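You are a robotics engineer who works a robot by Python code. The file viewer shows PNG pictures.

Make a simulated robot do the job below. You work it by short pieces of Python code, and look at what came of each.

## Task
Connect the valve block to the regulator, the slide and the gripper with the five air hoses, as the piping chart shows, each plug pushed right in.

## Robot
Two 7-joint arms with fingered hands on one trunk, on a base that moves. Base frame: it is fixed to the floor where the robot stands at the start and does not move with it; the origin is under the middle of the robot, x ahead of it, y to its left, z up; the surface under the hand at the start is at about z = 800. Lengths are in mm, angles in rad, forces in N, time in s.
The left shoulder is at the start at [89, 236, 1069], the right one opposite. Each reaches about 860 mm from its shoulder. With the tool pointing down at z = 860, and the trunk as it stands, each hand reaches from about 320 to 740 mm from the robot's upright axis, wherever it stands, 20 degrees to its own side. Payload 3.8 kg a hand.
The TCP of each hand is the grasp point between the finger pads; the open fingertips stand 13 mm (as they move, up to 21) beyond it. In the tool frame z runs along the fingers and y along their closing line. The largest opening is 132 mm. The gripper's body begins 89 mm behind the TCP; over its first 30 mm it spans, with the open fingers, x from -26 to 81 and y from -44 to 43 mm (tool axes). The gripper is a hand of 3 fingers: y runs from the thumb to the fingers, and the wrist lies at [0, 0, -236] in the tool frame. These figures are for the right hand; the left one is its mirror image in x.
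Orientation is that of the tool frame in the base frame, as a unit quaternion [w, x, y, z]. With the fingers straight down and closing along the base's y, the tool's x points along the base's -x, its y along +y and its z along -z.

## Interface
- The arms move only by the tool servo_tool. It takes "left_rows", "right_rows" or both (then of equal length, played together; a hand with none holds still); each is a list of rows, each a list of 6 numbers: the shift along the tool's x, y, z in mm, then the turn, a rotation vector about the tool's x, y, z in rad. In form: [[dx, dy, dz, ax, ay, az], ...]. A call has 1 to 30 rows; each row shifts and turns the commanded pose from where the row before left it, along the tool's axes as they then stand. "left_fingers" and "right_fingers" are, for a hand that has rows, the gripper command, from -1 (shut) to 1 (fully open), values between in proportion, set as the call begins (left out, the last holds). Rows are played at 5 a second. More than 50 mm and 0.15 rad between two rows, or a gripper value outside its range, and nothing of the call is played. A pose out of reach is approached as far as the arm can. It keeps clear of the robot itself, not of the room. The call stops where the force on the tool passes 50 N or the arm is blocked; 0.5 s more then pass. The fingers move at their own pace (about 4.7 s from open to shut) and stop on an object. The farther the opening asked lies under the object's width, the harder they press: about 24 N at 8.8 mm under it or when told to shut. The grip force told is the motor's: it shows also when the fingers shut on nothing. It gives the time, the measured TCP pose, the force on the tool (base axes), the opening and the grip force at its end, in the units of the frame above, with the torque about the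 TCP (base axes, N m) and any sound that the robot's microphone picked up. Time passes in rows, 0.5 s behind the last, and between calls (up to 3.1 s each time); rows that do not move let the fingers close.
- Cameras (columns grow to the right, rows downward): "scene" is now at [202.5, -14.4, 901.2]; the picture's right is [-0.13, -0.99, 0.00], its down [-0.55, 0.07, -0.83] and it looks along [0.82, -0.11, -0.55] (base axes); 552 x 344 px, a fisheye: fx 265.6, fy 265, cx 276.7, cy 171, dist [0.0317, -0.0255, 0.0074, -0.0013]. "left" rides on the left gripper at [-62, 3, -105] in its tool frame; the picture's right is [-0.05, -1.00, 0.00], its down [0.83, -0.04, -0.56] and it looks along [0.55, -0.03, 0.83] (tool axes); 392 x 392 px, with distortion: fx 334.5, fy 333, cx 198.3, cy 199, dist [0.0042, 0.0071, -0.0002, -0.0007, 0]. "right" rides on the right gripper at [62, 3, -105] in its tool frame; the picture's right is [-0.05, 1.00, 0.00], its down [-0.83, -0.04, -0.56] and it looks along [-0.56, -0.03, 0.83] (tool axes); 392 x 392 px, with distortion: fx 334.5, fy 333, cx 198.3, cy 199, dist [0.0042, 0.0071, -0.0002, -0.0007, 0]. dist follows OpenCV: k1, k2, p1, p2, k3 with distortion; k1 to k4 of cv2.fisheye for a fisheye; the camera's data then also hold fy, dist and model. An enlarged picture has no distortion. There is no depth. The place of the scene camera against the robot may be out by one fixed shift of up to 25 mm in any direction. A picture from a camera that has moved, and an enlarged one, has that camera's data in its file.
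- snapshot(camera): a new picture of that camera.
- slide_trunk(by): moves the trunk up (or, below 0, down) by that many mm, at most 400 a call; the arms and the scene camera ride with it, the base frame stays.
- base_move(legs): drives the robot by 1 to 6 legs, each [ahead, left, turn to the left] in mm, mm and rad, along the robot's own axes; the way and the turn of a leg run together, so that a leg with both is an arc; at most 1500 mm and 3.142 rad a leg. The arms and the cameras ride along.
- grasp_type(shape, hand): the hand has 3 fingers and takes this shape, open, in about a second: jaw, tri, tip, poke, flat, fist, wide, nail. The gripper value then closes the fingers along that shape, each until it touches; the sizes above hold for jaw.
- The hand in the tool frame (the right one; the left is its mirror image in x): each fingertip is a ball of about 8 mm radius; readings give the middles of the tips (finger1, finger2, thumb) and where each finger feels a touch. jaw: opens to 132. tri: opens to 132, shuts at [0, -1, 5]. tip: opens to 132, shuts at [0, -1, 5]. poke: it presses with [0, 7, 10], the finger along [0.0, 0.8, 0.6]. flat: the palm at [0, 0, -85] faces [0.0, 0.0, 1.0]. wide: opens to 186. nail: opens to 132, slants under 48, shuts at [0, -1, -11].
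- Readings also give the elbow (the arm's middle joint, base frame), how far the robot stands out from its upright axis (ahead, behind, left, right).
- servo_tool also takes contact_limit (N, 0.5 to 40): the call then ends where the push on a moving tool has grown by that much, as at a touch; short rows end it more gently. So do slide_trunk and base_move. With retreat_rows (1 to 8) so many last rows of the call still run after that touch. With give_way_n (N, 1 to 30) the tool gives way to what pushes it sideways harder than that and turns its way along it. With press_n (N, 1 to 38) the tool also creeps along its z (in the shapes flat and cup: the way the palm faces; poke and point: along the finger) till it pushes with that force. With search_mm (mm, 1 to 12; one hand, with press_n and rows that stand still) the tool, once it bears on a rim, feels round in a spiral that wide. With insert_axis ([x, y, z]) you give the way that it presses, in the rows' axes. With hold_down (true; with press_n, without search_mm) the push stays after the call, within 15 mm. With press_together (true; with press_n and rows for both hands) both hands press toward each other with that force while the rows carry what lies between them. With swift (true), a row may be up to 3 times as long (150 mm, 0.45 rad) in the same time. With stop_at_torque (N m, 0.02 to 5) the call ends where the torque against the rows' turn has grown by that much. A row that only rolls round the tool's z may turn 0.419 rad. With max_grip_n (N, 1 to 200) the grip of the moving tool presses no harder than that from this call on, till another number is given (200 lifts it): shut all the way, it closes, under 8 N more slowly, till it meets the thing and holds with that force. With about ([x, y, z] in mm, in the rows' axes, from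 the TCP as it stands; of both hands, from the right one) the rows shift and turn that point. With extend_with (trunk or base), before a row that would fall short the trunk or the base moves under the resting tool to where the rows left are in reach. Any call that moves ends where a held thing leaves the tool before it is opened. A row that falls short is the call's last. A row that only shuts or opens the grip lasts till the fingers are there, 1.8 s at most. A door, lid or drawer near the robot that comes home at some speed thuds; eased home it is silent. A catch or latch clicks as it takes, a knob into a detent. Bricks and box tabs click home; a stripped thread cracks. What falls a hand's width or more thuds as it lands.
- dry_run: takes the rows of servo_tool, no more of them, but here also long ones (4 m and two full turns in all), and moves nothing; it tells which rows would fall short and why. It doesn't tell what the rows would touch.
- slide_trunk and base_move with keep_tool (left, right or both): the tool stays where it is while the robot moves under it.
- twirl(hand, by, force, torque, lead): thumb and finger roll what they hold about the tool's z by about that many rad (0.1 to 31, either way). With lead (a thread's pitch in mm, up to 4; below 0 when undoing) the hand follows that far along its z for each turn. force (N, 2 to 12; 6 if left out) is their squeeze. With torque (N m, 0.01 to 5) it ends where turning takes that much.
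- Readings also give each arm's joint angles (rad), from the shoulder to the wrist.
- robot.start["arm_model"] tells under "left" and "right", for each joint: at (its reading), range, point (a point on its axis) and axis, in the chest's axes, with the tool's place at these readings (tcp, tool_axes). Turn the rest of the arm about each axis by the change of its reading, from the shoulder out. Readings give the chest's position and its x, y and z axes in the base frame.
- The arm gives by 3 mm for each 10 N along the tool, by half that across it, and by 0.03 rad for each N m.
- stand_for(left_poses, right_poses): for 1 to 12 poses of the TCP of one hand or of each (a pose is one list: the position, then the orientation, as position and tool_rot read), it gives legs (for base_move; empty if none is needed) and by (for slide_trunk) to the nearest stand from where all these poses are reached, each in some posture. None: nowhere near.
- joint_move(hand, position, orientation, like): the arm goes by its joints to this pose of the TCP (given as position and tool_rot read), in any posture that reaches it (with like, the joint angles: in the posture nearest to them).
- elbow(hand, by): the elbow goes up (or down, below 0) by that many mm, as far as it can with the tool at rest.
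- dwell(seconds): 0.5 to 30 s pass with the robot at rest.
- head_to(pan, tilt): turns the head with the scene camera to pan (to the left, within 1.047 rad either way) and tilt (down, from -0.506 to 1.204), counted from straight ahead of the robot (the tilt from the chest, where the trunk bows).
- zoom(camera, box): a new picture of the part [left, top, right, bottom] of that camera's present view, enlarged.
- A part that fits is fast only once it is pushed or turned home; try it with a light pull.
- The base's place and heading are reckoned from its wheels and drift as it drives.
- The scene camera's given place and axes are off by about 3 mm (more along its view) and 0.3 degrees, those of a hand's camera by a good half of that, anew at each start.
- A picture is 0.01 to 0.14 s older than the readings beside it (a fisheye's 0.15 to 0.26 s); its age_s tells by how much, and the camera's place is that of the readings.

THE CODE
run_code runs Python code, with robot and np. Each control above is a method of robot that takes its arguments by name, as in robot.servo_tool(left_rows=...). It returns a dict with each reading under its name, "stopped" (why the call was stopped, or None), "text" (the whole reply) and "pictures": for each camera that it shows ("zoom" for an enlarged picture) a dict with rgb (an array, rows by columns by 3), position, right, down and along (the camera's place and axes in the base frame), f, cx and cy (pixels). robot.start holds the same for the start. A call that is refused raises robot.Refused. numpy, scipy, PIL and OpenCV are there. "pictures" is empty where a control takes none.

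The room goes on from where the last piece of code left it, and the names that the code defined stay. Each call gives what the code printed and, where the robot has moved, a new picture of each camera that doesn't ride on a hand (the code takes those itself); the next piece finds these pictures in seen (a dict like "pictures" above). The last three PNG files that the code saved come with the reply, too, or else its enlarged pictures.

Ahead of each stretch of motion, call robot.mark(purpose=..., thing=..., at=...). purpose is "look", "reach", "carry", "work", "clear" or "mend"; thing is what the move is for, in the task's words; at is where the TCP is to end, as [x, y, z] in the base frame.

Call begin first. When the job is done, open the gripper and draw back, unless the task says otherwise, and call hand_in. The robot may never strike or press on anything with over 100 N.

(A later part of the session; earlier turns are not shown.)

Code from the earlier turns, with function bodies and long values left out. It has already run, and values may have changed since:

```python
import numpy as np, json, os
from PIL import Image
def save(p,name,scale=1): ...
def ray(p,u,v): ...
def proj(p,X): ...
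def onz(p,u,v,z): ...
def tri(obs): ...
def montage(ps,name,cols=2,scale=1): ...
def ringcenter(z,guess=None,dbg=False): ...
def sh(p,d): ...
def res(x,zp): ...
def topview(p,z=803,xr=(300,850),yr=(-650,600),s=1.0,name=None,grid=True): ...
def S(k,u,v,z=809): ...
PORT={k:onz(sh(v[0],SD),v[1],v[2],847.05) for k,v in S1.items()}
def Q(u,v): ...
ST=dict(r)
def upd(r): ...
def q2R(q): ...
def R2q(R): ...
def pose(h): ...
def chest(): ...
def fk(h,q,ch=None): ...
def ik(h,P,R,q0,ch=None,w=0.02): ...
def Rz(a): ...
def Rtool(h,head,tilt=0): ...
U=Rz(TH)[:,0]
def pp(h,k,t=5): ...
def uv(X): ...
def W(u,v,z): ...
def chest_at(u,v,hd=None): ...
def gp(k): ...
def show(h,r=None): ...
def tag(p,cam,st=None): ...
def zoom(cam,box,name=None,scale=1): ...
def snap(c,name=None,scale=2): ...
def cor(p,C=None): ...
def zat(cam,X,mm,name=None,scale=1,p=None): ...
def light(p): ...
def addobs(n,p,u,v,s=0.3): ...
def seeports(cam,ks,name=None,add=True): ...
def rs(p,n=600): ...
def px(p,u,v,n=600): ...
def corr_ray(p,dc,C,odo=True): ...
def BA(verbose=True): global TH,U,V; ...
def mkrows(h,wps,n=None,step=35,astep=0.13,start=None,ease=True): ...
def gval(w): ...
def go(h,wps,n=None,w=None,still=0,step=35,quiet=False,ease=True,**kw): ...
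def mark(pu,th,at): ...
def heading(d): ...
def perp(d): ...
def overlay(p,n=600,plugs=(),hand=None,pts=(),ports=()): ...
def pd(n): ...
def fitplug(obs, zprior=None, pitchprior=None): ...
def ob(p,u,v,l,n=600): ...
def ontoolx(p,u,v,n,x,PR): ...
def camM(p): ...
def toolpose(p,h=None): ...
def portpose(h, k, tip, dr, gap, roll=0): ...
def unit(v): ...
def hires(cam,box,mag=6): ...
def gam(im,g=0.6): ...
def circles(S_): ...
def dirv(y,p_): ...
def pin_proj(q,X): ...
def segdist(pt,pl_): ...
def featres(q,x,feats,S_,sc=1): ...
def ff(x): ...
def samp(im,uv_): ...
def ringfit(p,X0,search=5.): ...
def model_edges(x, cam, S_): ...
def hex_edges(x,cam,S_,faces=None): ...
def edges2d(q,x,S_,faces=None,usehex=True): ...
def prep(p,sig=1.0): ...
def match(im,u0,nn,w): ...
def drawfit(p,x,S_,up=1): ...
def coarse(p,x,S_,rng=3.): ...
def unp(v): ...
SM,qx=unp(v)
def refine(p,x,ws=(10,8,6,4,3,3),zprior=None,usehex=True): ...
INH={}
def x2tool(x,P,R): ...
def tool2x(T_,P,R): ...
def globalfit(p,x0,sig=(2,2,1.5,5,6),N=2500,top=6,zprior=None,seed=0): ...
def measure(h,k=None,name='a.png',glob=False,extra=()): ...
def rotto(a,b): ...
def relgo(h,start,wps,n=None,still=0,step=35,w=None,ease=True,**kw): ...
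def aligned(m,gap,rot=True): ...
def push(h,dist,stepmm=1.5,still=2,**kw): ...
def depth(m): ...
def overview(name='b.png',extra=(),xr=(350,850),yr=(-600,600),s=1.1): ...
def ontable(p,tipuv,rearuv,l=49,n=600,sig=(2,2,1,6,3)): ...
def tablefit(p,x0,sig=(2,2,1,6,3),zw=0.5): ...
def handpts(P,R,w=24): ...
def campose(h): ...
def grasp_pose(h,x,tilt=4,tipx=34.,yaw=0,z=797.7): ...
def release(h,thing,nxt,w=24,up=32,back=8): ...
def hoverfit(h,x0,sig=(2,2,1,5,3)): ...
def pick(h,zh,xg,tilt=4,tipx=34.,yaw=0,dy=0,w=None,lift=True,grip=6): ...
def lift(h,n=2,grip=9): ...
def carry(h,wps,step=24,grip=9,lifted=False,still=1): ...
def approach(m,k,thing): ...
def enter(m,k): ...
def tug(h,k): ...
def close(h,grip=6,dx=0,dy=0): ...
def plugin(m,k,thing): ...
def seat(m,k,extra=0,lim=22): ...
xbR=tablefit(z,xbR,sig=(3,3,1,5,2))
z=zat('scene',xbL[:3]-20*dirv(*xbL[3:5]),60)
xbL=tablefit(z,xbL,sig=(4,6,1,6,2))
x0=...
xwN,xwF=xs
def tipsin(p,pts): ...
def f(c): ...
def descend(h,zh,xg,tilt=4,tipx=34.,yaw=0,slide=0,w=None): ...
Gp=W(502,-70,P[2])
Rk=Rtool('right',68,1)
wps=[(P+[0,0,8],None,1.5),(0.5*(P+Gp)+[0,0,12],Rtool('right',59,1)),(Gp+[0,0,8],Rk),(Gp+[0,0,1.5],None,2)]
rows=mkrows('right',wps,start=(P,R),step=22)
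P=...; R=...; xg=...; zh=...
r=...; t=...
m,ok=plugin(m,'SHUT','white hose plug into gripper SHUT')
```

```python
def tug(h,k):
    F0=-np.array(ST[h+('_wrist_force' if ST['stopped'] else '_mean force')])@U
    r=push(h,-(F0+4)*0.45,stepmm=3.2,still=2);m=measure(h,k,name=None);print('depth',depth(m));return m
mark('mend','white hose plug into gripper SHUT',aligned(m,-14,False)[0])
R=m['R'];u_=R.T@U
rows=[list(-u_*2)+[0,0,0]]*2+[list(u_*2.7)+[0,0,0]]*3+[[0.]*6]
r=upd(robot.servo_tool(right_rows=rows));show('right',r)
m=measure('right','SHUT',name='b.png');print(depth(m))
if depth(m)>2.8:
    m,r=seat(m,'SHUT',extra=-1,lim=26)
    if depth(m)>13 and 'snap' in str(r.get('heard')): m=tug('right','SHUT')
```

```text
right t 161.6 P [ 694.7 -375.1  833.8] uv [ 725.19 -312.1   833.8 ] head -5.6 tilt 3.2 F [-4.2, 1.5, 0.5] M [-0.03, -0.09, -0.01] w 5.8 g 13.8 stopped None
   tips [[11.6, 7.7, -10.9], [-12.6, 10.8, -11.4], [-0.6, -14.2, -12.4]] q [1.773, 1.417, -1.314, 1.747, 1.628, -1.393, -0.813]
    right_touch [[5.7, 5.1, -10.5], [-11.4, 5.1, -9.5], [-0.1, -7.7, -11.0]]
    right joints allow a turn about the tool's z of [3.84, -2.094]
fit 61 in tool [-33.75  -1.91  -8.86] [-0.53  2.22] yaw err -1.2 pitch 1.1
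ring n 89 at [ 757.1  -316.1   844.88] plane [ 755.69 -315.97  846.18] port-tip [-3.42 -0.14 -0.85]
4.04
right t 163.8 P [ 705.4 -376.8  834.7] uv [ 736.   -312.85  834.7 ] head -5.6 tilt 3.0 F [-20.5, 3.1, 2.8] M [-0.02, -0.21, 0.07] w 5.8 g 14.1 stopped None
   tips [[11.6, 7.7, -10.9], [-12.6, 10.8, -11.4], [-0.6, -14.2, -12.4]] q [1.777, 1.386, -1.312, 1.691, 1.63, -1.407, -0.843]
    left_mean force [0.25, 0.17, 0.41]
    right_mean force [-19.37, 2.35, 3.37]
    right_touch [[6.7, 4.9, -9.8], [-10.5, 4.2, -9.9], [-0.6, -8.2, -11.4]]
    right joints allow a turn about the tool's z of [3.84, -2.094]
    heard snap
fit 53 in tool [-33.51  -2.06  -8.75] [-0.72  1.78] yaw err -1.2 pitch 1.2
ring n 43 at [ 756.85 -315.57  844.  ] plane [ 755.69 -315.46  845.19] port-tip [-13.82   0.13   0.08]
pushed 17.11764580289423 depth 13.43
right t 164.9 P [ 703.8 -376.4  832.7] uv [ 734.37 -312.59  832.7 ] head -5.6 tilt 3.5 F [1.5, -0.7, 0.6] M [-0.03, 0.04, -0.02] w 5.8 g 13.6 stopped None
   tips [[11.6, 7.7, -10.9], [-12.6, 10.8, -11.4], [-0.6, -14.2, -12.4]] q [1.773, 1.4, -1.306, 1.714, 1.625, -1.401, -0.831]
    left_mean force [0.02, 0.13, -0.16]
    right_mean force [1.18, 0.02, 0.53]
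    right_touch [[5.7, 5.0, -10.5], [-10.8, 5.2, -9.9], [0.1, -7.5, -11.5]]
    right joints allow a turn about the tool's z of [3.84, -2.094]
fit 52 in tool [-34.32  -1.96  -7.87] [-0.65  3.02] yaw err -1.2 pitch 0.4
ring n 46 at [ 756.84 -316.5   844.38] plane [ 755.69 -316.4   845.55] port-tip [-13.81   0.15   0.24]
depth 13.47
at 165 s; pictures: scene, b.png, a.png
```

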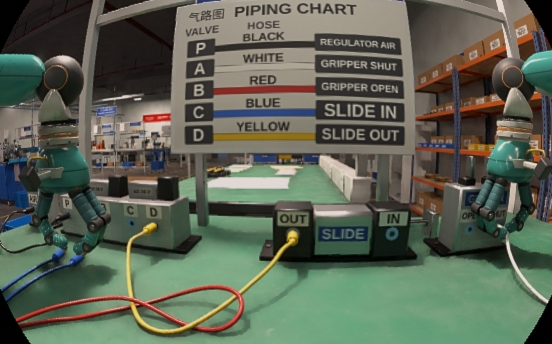

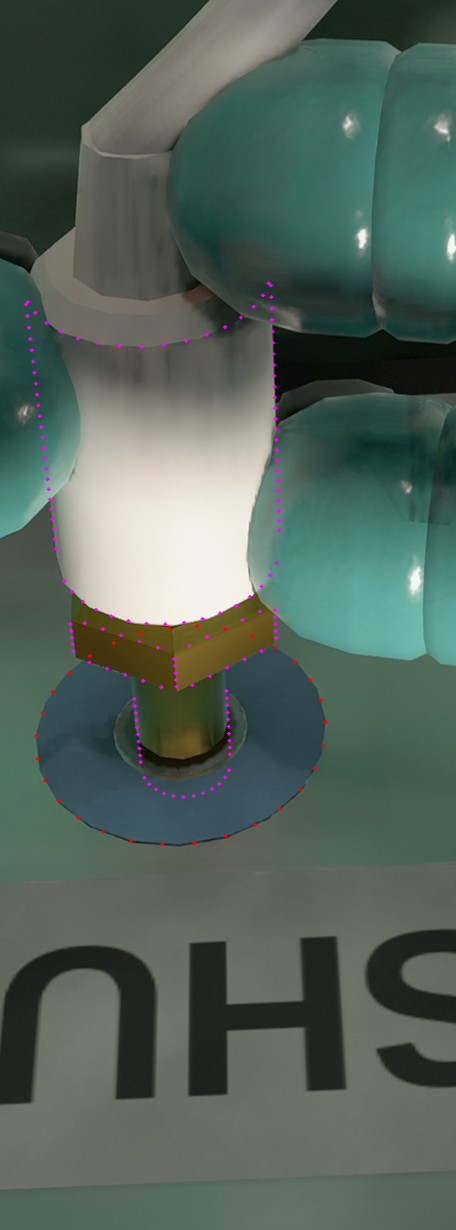

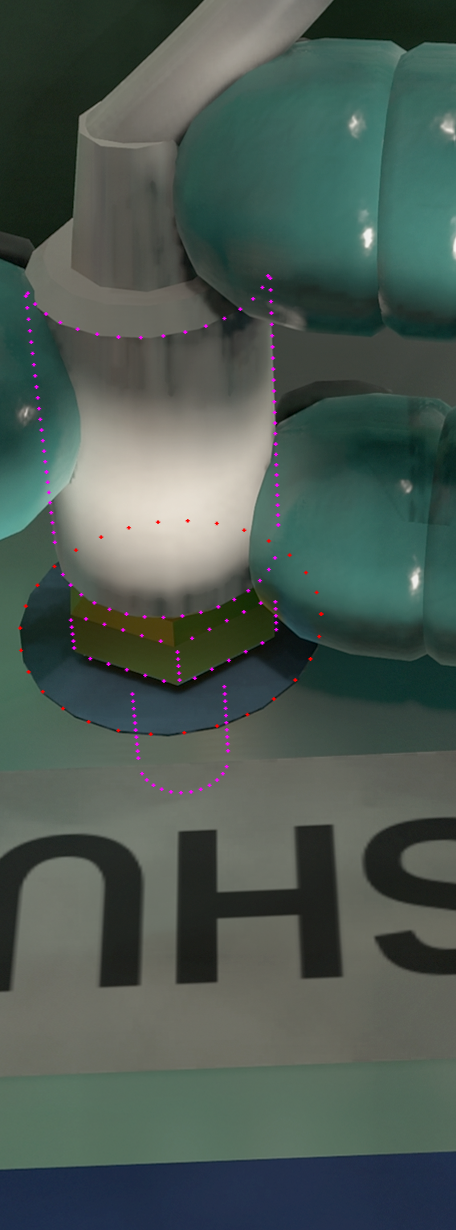

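```python
mark('work','white hose plug in gripper SHUT',pose('right')[0])
r=push('right',-1.6,stepmm=2,still=2);m=measure('right','SHUT',name=None);print(depth(m))
if depth(m)>13 and 'pop' not in str(r.get('heard')):
    P,R=campose('right');A=W(560,-360,960)
    mark('clear','white hose far plug',A)
    rows=[[0.]*6]*3+mkrows('right',[(P+[0,0,14]-1*U,None,1.5),(P+[0,0,36]-8*U,None,1.3),(A,Rtool('right',10,0))],start=(P,R))
    r=upd(robot.servo_tool(right_rows=rows,right_fingers=gval(28)));show('right',r)
    zh,xg=hoverfit('left',xbR);P,R=toolpose(zh);print(x2tool(xg,P,R)[:2],x2tool(xbL,P,R)[:2])
    montage([drawfit(zh,xg,SM)[:700],rs(snap('left'),700),rs(snap('right'),700),rs(zat('scene',PORT['SHUT']-15*U,60),700)],'a.png')
```

```text
right t 165.6 P [ 703.6 -376.4  832.9] uv [ 734.17 -312.61  832.9 ] head -5.7 tilt 3.3 F [5.5, -1.1, -0.2] M [0.04, 0.07, 0.02] w 5.6 g 13.6 stopped None
   tips [[11.6, 7.7, -10.9], [-12.6, 10.8, -11.4], [-0.6, -14.2, -12.4]] q [1.773, 1.401, -1.306, 1.716, 1.627, -1.401, -0.831]
    left_mean force [-0.01, -0.13, 0.16]
    right_mean force [4.48, -0.89, 0.17]
    right_touch [[6.4, 5.6, -9.8], [-11.6, 4.6, -10.0], [0.1, -7.8, -11.1]]
    right joints allow a turn about the tool's z of [3.84, -2.094]
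fit 52 in tool [-34.93  -1.99  -7.39] [-0.76  2.84] yaw err -1.3 pitch 0.6
ring n 46 at [ 756.9  -316.56  844.31] plane [ 755.69 -316.45  845.53] port-tip [-14.21   0.24   0.52]
13.55
right t 169.8 P [ 521.9 -405.6  958.9] uv [ 555.77 -357.78  958.9 ] head 9.9 tilt -0.2 F [0.3, 0.4, 0.4] M [0.01, 0.04, 0.04] w 28.3 g 0.0 stopped None
   tips [[12.3, 23.3, -11.0], [-12.2, 22.1, -11.1], [0.1, -23.4, -10.5]] q [1.843, 1.95, -1.098, 2.217, 1.969, -1.611, -1.079]
    right joints allow a turn about the tool's z of [4.014, -1.92]
fit 104 tip [722.1  269.26 806.3 ] uv [695.41 332.16 806.3 ] head,pitch [ 8.16 -0.63]
(array([33.89, -1.78, 17.38]), array([1.  , 0.01, 0.06])) (array([ 40.38, -45.41,  17.29]), array([ 0.99, -0.1 ,  0.05]))
at 170 s; pictures: scene, a.png
```

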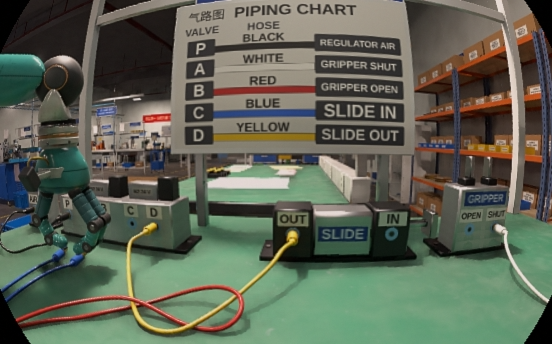

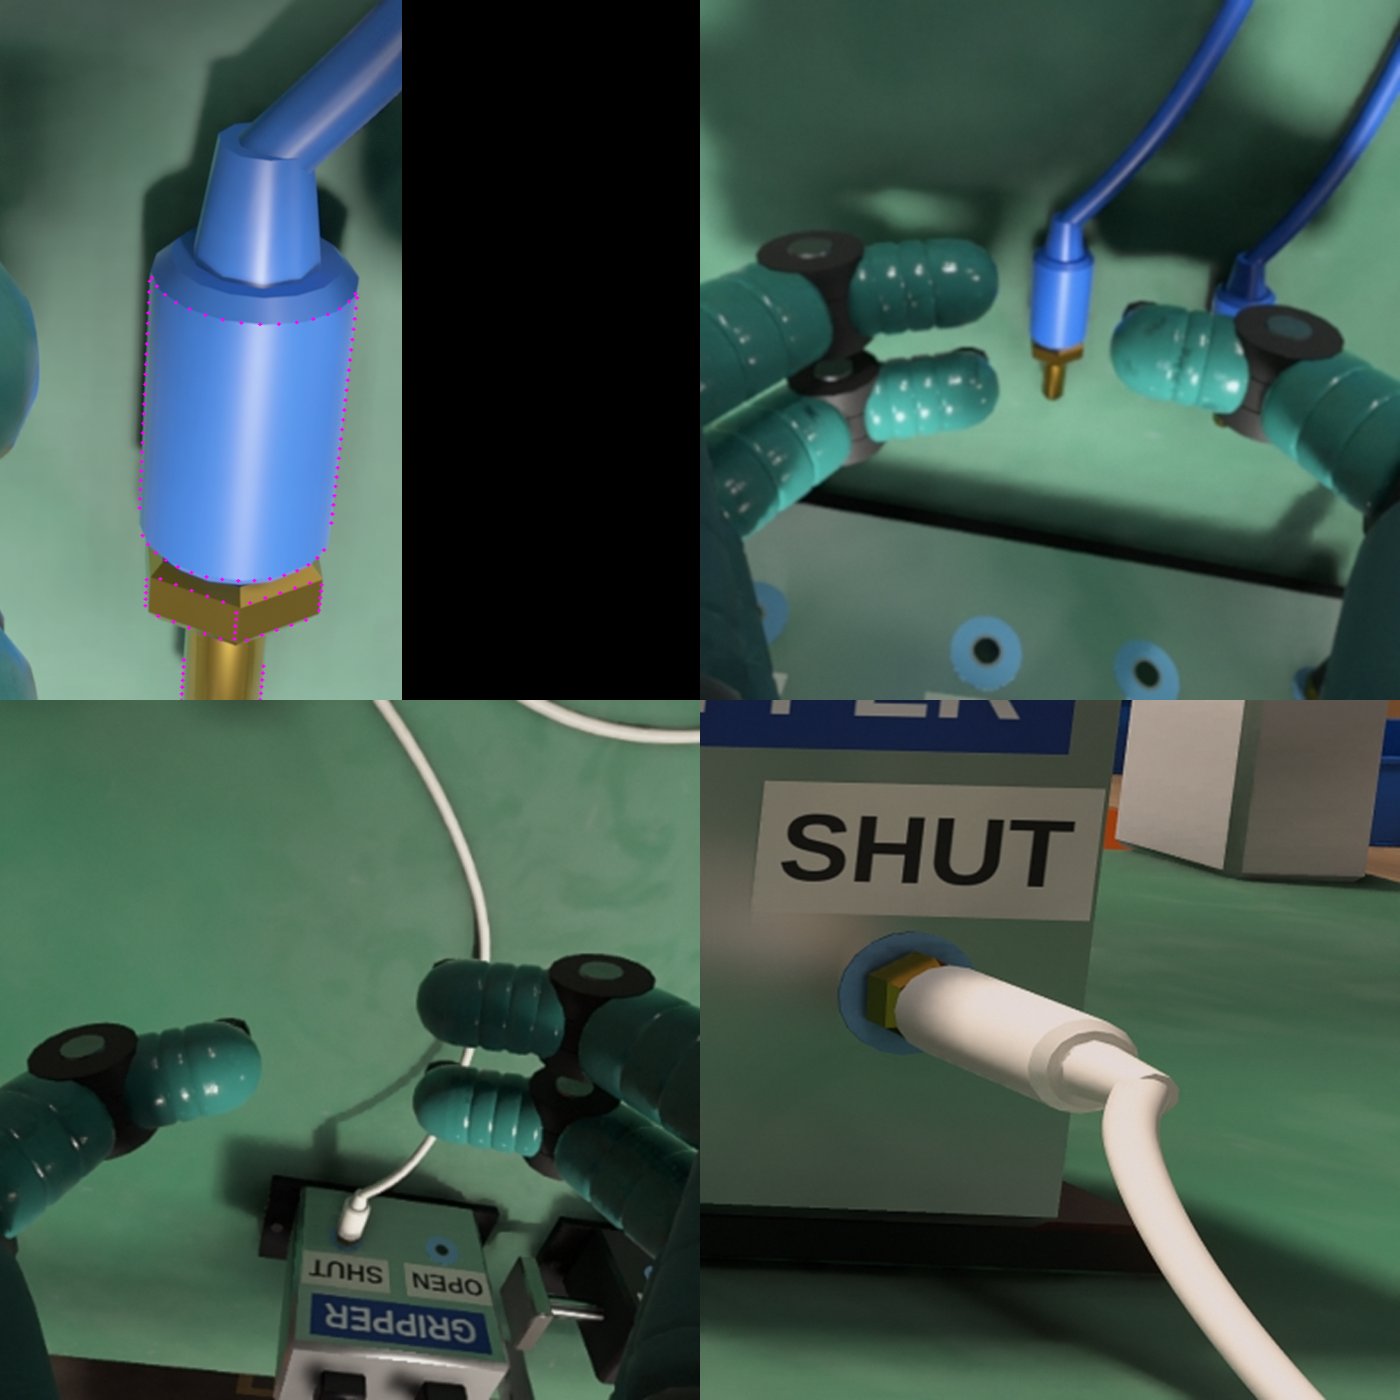

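```python
mark('reach','blue hose plug',grasp_pose('left',xg)[0])
r=descend('left',zh,xg,tilt=2.5,tipx=34.2,slide=12.5)
m=measure('left',glob=True,name='b.png',extra=[snap('left')])
if r['left_position'][2]<799.5: m=close('left',dx=float(np.clip(INH['left'][0][0]-33.5,-4,4)))
```

```text
left t 172.4 P [689.5 248.8 797.4] uv [664.76 308.89 797.4 ] head 8.0 tilt 2.7 F [-1.2, 0.5, 1.9] M [0.0, 0.04, 0.03] w 20.5 g 0.0 stopped stopped in row 9 (left hand): the force on the tool changed by as much as was asked; the commanded pose now lies on the row's line, as far along as the tool got
   tips [[-12.3, 18.5, -11.0], [12.2, 18.0, -11.6], [-0.1, -18.9, -12.1]] q [1.398, 1.466, -0.974, 1.983, 1.489, -1.447, -0.469]
    left_touch [[-15.4, 15.3, -2.8], None, None]
    left joints allow a turn about the tool's z of [2.443, -3.491]
    stopped in row 9 (left hand) the force on the tool changed by as much as was asked; the commanded pose now lies on the row's line, as far along as the tool got
expected contact 797.419310441528
fit 99 in tool [34.   -4.06 -8.33] [-0.07  2.89] yaw err 13.1 pitch -0.2
left t 175.1 P [689.6 249.6 796.6] uv [664.78 309.69 796.6 ] head 8.1 tilt 2.7 F [0.1, 0.3, 2.9] M [-0.04, -0.05, 0.0] w 8.6 g 5.6 stopped None
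   tips [[-11.9, 9.4, -12.1], [11.9, 11.1, -10.7], [-0.4, -13.4, -12.8]] q [1.396, 1.466, -0.974, 1.983, 1.487, -1.445, -0.469]
    left_mean force [0.0, -0.09, 3.2]
    left_touch [[-8.8, 8.9, -6.6], [11.1, 6.4, -9.5], [1.3, -6.8, -11.0]]
    right_mean force [-0.1, -0.13, 0.13]
    left joints allow a turn about the tool's z of [2.443, -3.491]
fit 67 in tool [33.37 -4.29 -9.48] [-5.79  3.3 ] yaw err 18.9 pitch -0.5
at 175 s; pictures: scene, b.png, a.png
```

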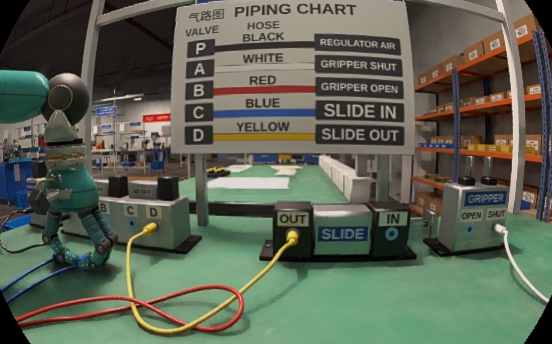

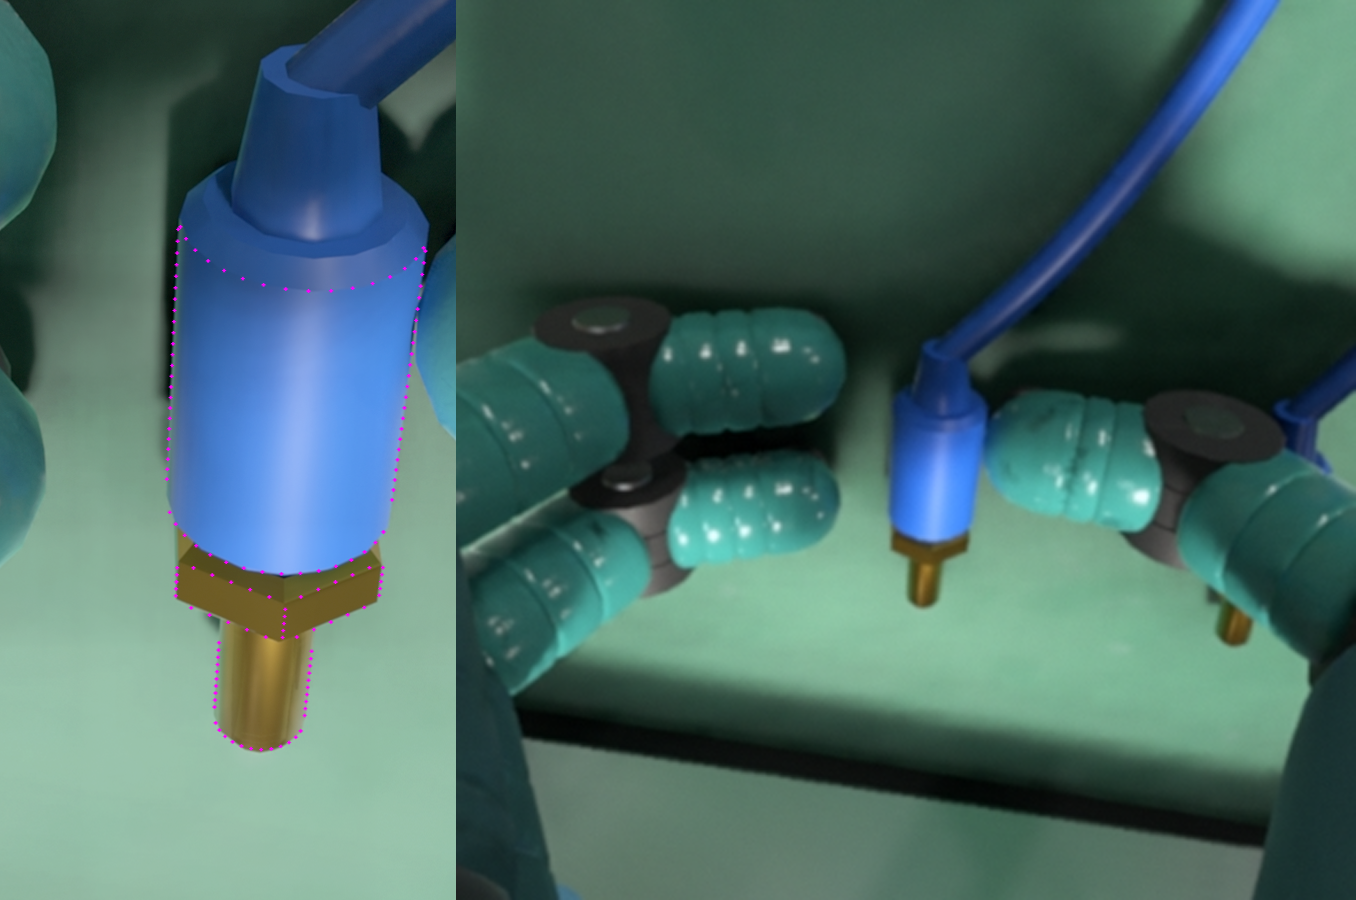

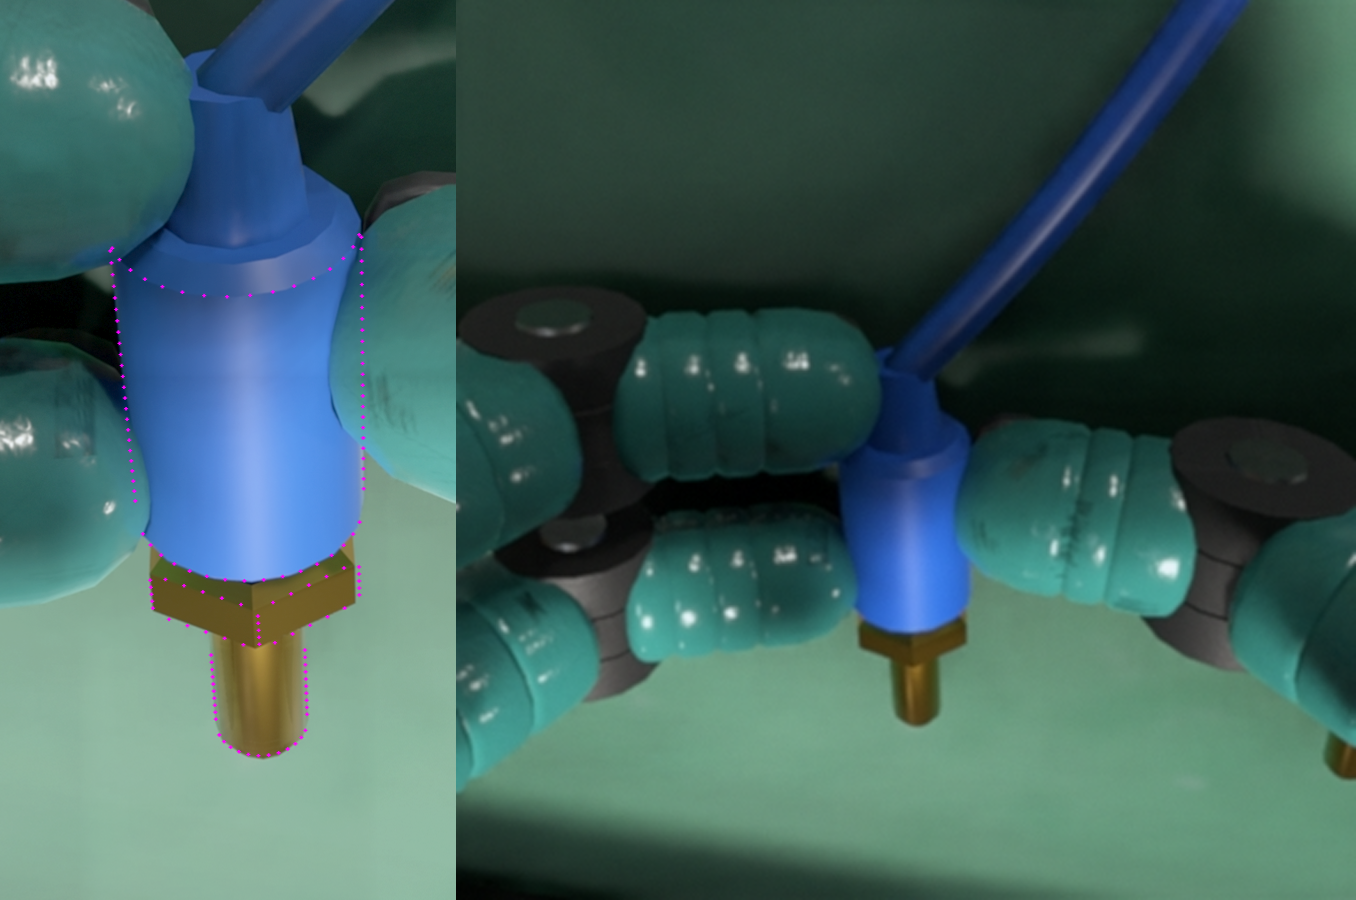

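```python
Pp,Rp=portpose('left','IN',INH['left'][0],INH['left'][1],17);Pp[2]+=2
w1=[(W(630,290,850),Rtool('left',0,3)),(W(550,205,870),Rtool('left',-22,2)),(W(520,90,860),Rtool('left',-42,2)),(W(545,0,850),Rtool('left',-38,3))]
w2=[(W(615,-85,842),Rtool('left',-22,3)),(Pp,Rp,4)]
t=robot.dry_run(left_rows=mkrows('left',w1+w2))['text'];print(t)
if t.startswith('every row'):
    mark('carry','blue hose plug',Pp)
    r=carry('left',w1,step=24,grip=8,still=0)
    m=measure('left',extra=[snap('left')]);snap('scene','b.png',2.5)
```

```text
every row is in reach
left fingertips at the last pose, as now bent (base frame): [[677.0, -196.0, 846.0], [700.0, -201.0, 847.0], [693.0, -175.0, 848.0]]
left t 179.8 P [542.7 -48.9 850. ] uv [544.9   -0.64 850.  ] head -38.1 tilt 3.0 F [-0.7, -0.1, -1.1] M [0.01, 0.01, 0.02] w 7.1 g 8.1 stopped None
   tips [[-11.8, 9.7, -10.9], [11.9, 11.1, -10.7], [-0.4, -13.6, -13.7]] q [1.813, 0.668, -1.108, 2.155, 1.482, -1.726, -0.293]
    left_touch [[-4.5, 8.0, -10.9], [11.3, 4.7, -10.2], [0.8, -7.0, -10.8]]
    left joints allow a turn about the tool's z of [2.618, -3.316]
fit 75 in tool [34.11 -5.03 -7.96] [-7.67  3.18] yaw err -25.3 pitch -0.2
at 180 s; pictures: scene, a.png, b.png
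```

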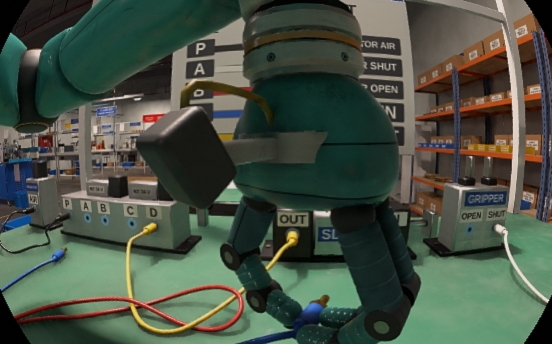

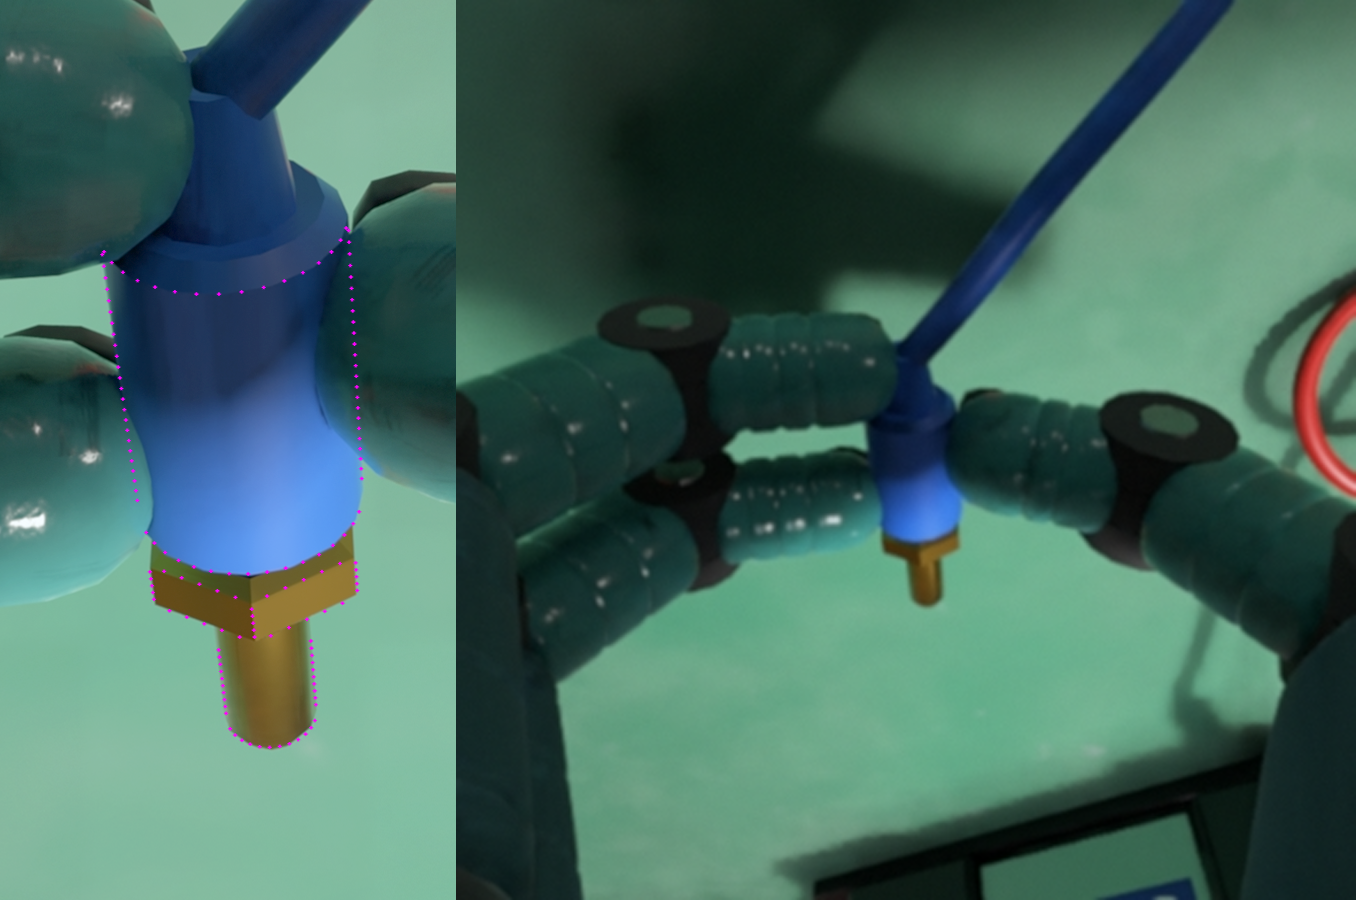

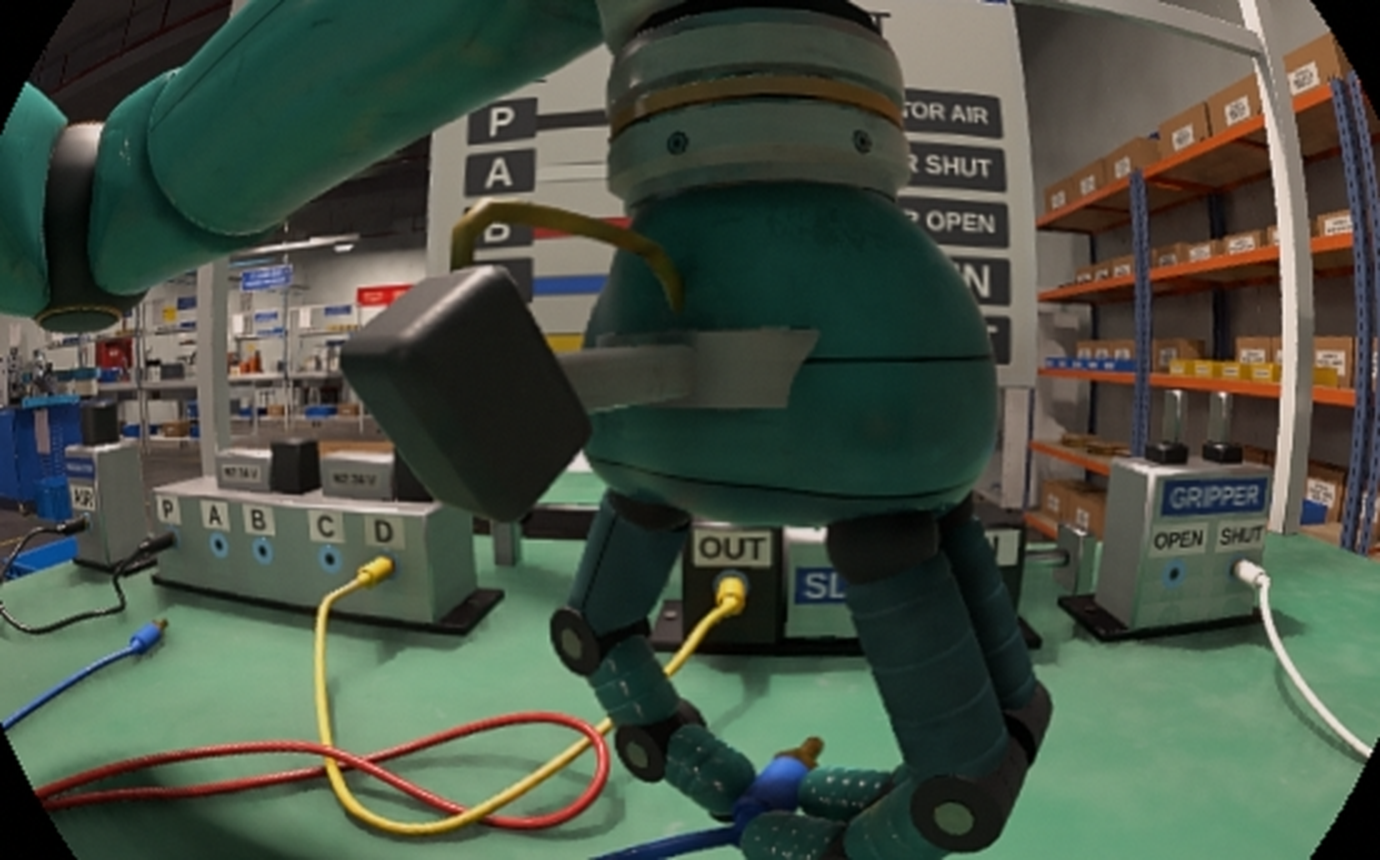

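```python
Pp,Rp=portpose('left','IN',INH['left'][0],INH['left'][1],16);Pp[2]+=2.5
r=carry('left',[(W(615,-85,842),Rtool('left',-22,3)),(Pp,Rp,4)],step=20,grip=8,lifted=True)
m=measure('left','IN',extra=[zat('scene',PORT['IN']-20*U,90)]);snap('scene','b.png',2.5);
```

```text
left t 182.5 P [ 690.8 -187.9  836.2] uv [ 704.73 -125.98  836.2 ] head -12.8 tilt 3.2 F [-0.6, 0.2, 0.5] M [-0.02, -0.03, 0.01] w 7.1 g 8.4 stopped None
   tips [[-11.8, 9.7, -10.9], [11.9, 11.1, -10.7], [-0.4, -13.6, -13.7]] q [1.965, 0.258, -1.155, 1.173, 1.361, -1.651, -0.396]
    left_touch [[-3.9, 7.8, -10.9], [11.3, 5.2, -9.8], [0.8, -6.3, -10.5]]
    left joints allow a turn about the tool's z of [2.618, -3.491]
fit 81 in tool [34.17 -4.88 -7.8 ] [-7.43  3.45] yaw err -0.2 pitch -0.2
ring n 120 at [ 755.32 -124.02  845.39] plane [ 755.96 -124.04  844.86] port-tip [14.    1.45 -0.75]
at 183 s; pictures: scene, a.png, b.png
```

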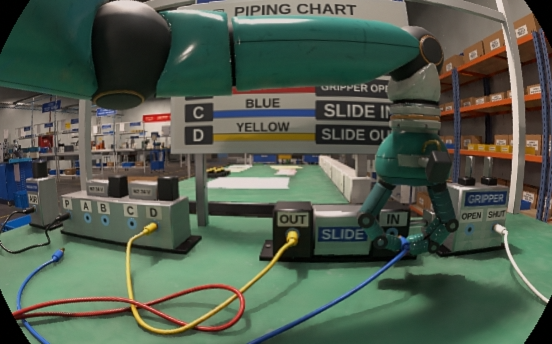

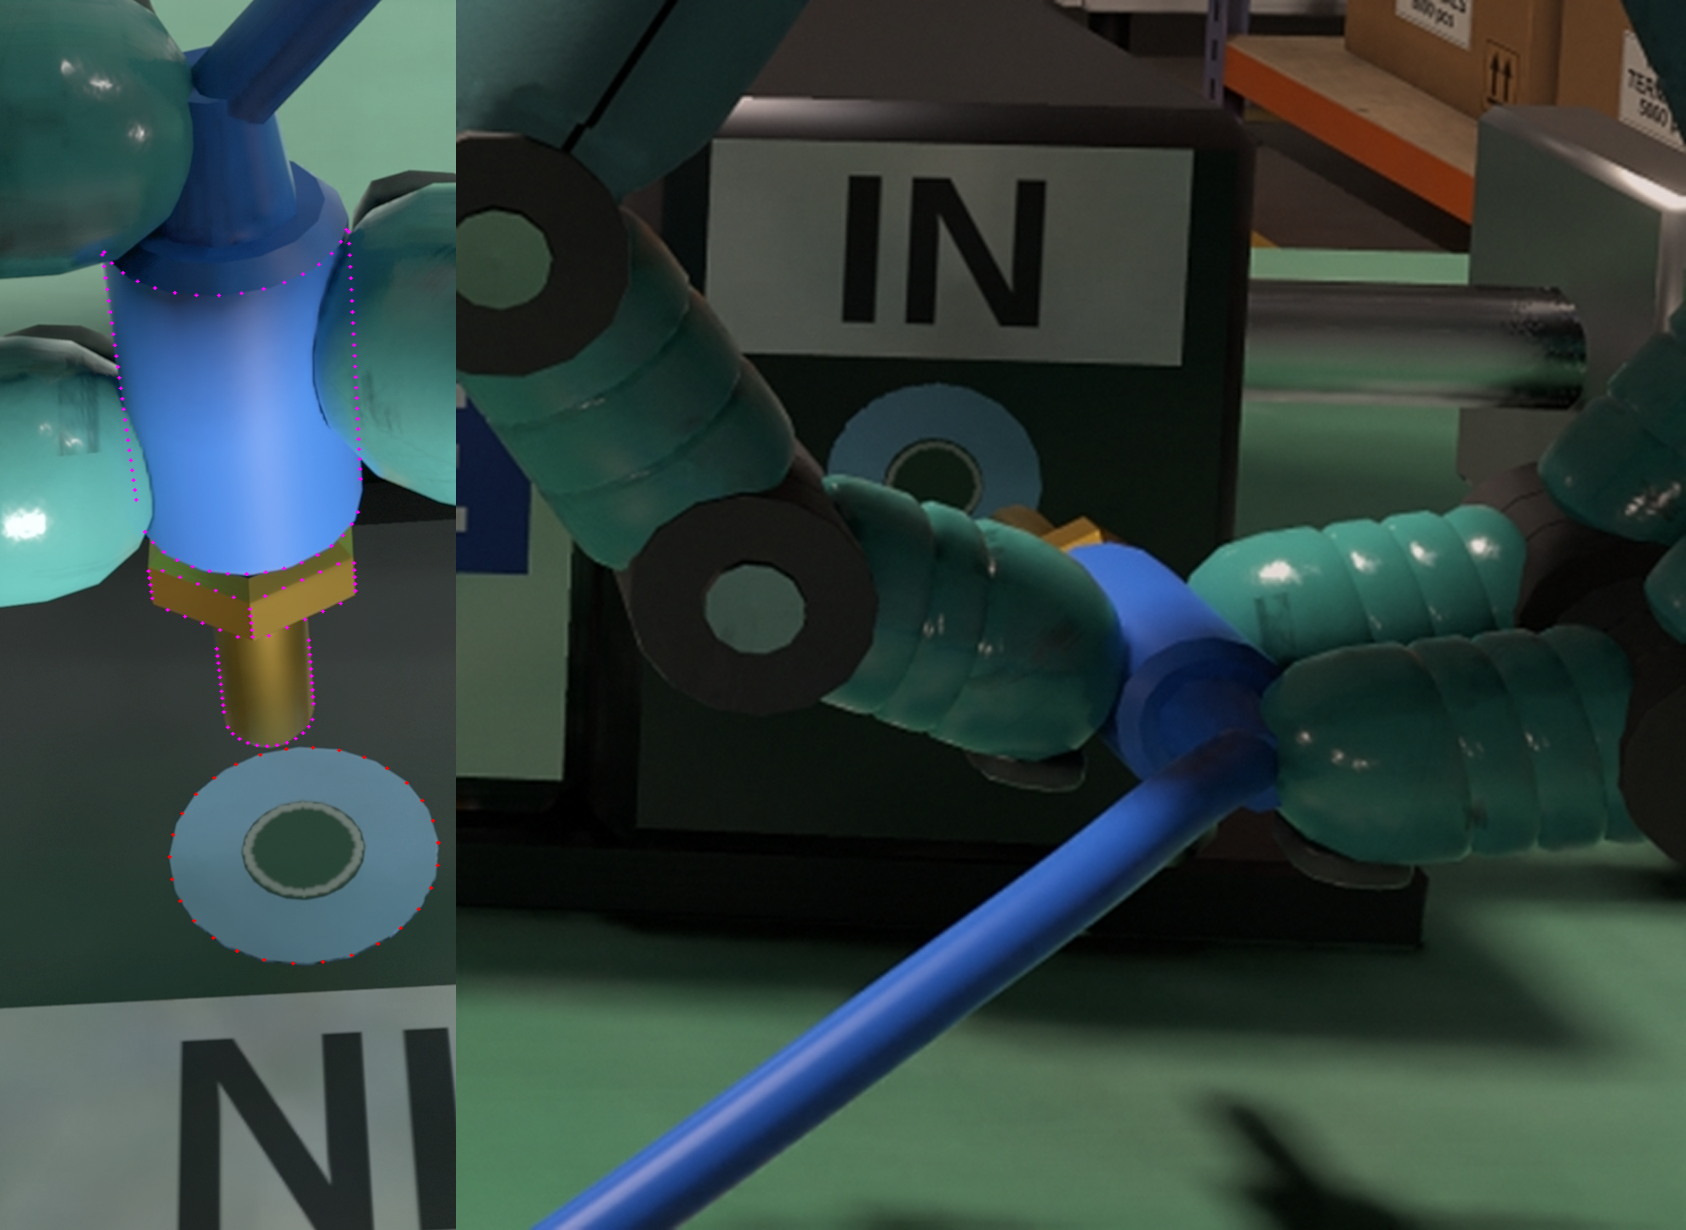

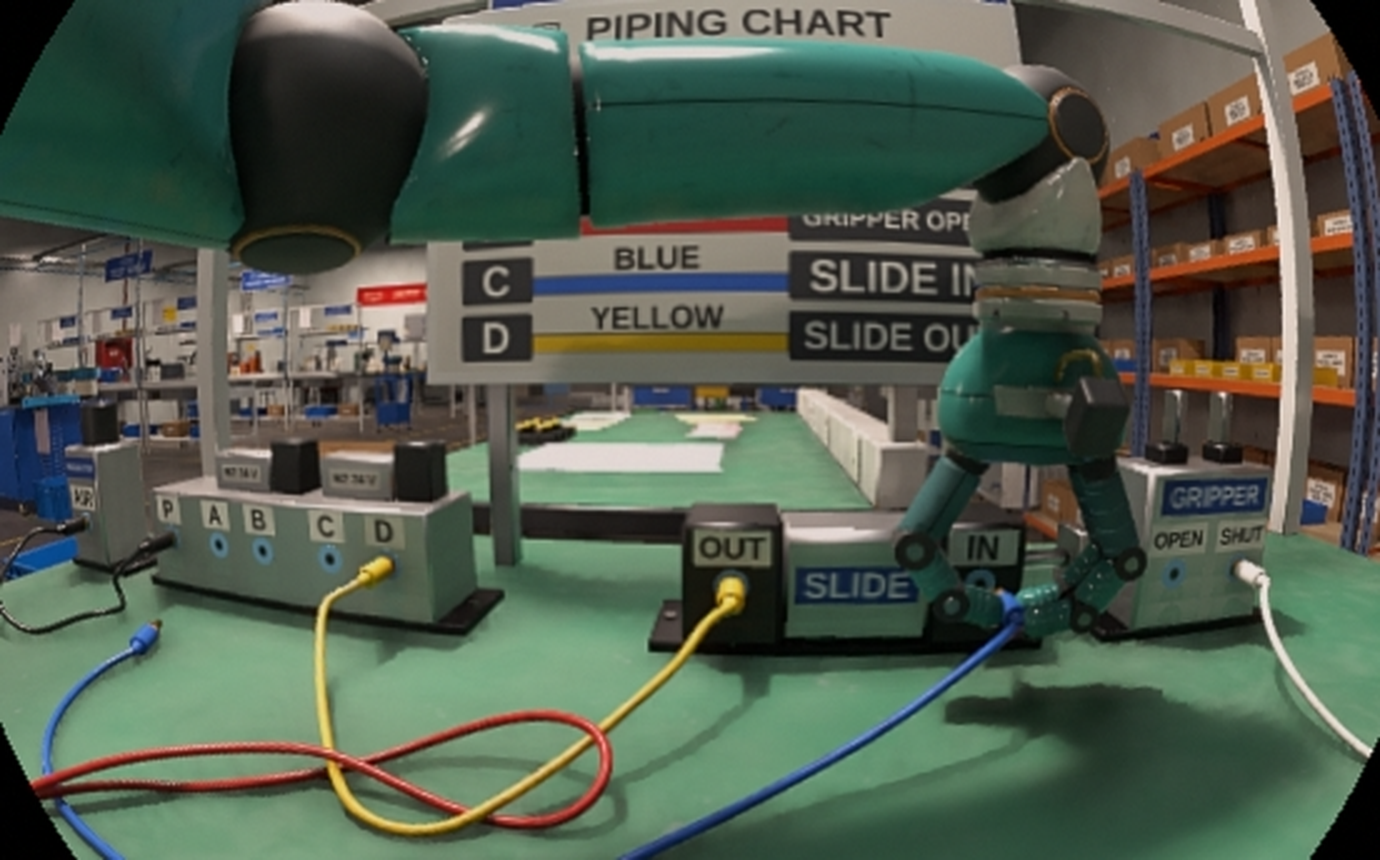

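```python
seat.__defaults__=(-0.3,27)
def tug(h,k):
    F0=-np.array(ST[h+('_wrist_force' if ST['stopped'] else '_mean force')])@U
    r=push(h,-(F0*0.47+2.4),stepmm=3.2,still=2);m=measure(h,k,name=None);print('depth',depth(m));return m
m,ok=plugin(m,'IN','blue hose plug into slide IN');print(ok)
x0=xbL.copy();x0[3]+=np.radians(7);x0[1]+=4
z=zat('scene',x0[:3]-20*dirv(*x0[3:5]),60);xbL=tablefit(z,x0,sig=(4,6,1,7,2));Image.fromarray(drawfit(z,xbL,SM)).save('b.png')
```

```text
left t 183.5 P [ 702.7 -187.2  835.1] uv [ 716.52 -124.23  835.1 ] head -12.8 tilt 3.2 F [0.0, 0.1, 0.5] M [0.02, 0.03, 0.0] w 7.1 g 7.7 stopped None
   tips [[-11.8, 9.7, -10.9], [11.9, 11.1, -10.7], [-0.4, -13.6, -13.7]] q [1.984, 0.257, -1.18, 1.126, 1.384, -1.627, -0.433]
    left_touch [[-4.8, 8.2, -10.4], [10.8, 5.3, -10.2], [0.7, -6.8, -11.4]]
    left joints allow a turn about the tool's z of [2.443, -3.491]
fit 76 in tool [33.56 -5.   -8.37] [-7.74  3.79] yaw err 0.0 pitch -0.5
ring n 106 at [ 755.49 -122.96  844.48] plane [ 755.96 -122.99  844.07] port-tip [ 4.35 -0.65 -0.08]
left t 185.2 P [ 710.7 -189.9  834.8] uv [ 724.73 -126.21  834.8 ] head -12.9 tilt 3.2 F [-3.9, 0.5, -0.2] M [0.01, -0.01, 0.0] w 6.9 g 8.1 stopped None
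   tips [[-11.8, 9.7, -10.9], [11.9, 11.1, -10.7], [-0.4, -13.6, -13.7]] q [1.991, 0.241, -1.178, 1.07, 1.382, -1.621, -0.469]
    left_touch [[-5.2, 8.7, -11.7], [11.2, 5.0, -10.4], [1.6, -6.6, -11.8]]
    left joints allow a turn about the tool's z of [2.443, -3.491]
fit 65 in tool [33.51 -5.74 -8.21] [-9.    3.25] yaw err 1.3 pitch -0.0
ring n 94 at [ 755.25 -123.84  844.91] plane [ 755.96 -123.87  844.22] port-tip [-3.79  0.05 -0.02]
depth 3.82
left t 187.8 P [ 720.4 -189.2  834.6] uv [ 734.33 -124.65  834.6 ] head -12.8 tilt 2.9 F [-19.7, 6.0, 1.4] M [-0.04, -0.16, -0.03] w 5.7 g 14.1 stopped None
   tips [[-12.2, 9.4, -11.2], [11.9, 11.1, -10.7], [0.4, -11.9, -13.1]] q [2.0, 0.218, -1.175, 0.99, 1.384, -1.614, -0.525]
    left_mean force [-19.85, 5.96, 0.16]
    left_touch [[-6.0, 5.6, -7.0], [10.0, 4.3, -9.9], [0.6, -6.5, -11.1]]
    right_mean force [-0.08, -0.03, 0.04]
    left joints allow a turn about the tool's z of [2.443, -3.665]
    heard snap
fit 53 in tool [33.74 -5.96 -7.95] [-10.11   2.09] yaw err 2.5 pitch 0.8
Traceback (most recent call last):
  File "code72", line 6, in <module>
    m,ok=plugin(m,'IN','blue hose plug into slide IN');print(ok)
         ~~~~~~^^^^^^^^^^^^^^^^^^^^^^^^^^^^^^^^^^^^^^^
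  File "code53", line 8, in plugin
    m,r=seat(m,k)
        ~~~~^^^^^
  File "code60", line 8, in seat
    m=measure(h,k);print('pushed',dist,'depth',depth(m));return m,r
                                               ~~~~~^^^
  File "code38", line 4, in depth
    q=cor(m['hp']);o=q['position'];c=m['x'][:3]-15*m['d'];dr=m['ring']['c']-o;X=o+dr*(c[2]-o[2])/dr[2];return round(float(15+(c-X)@U),2)
                                                             ~^^^^^^^^
KeyError: 'ring'
at 188 s; pictures: scene, b.png, a.png
```

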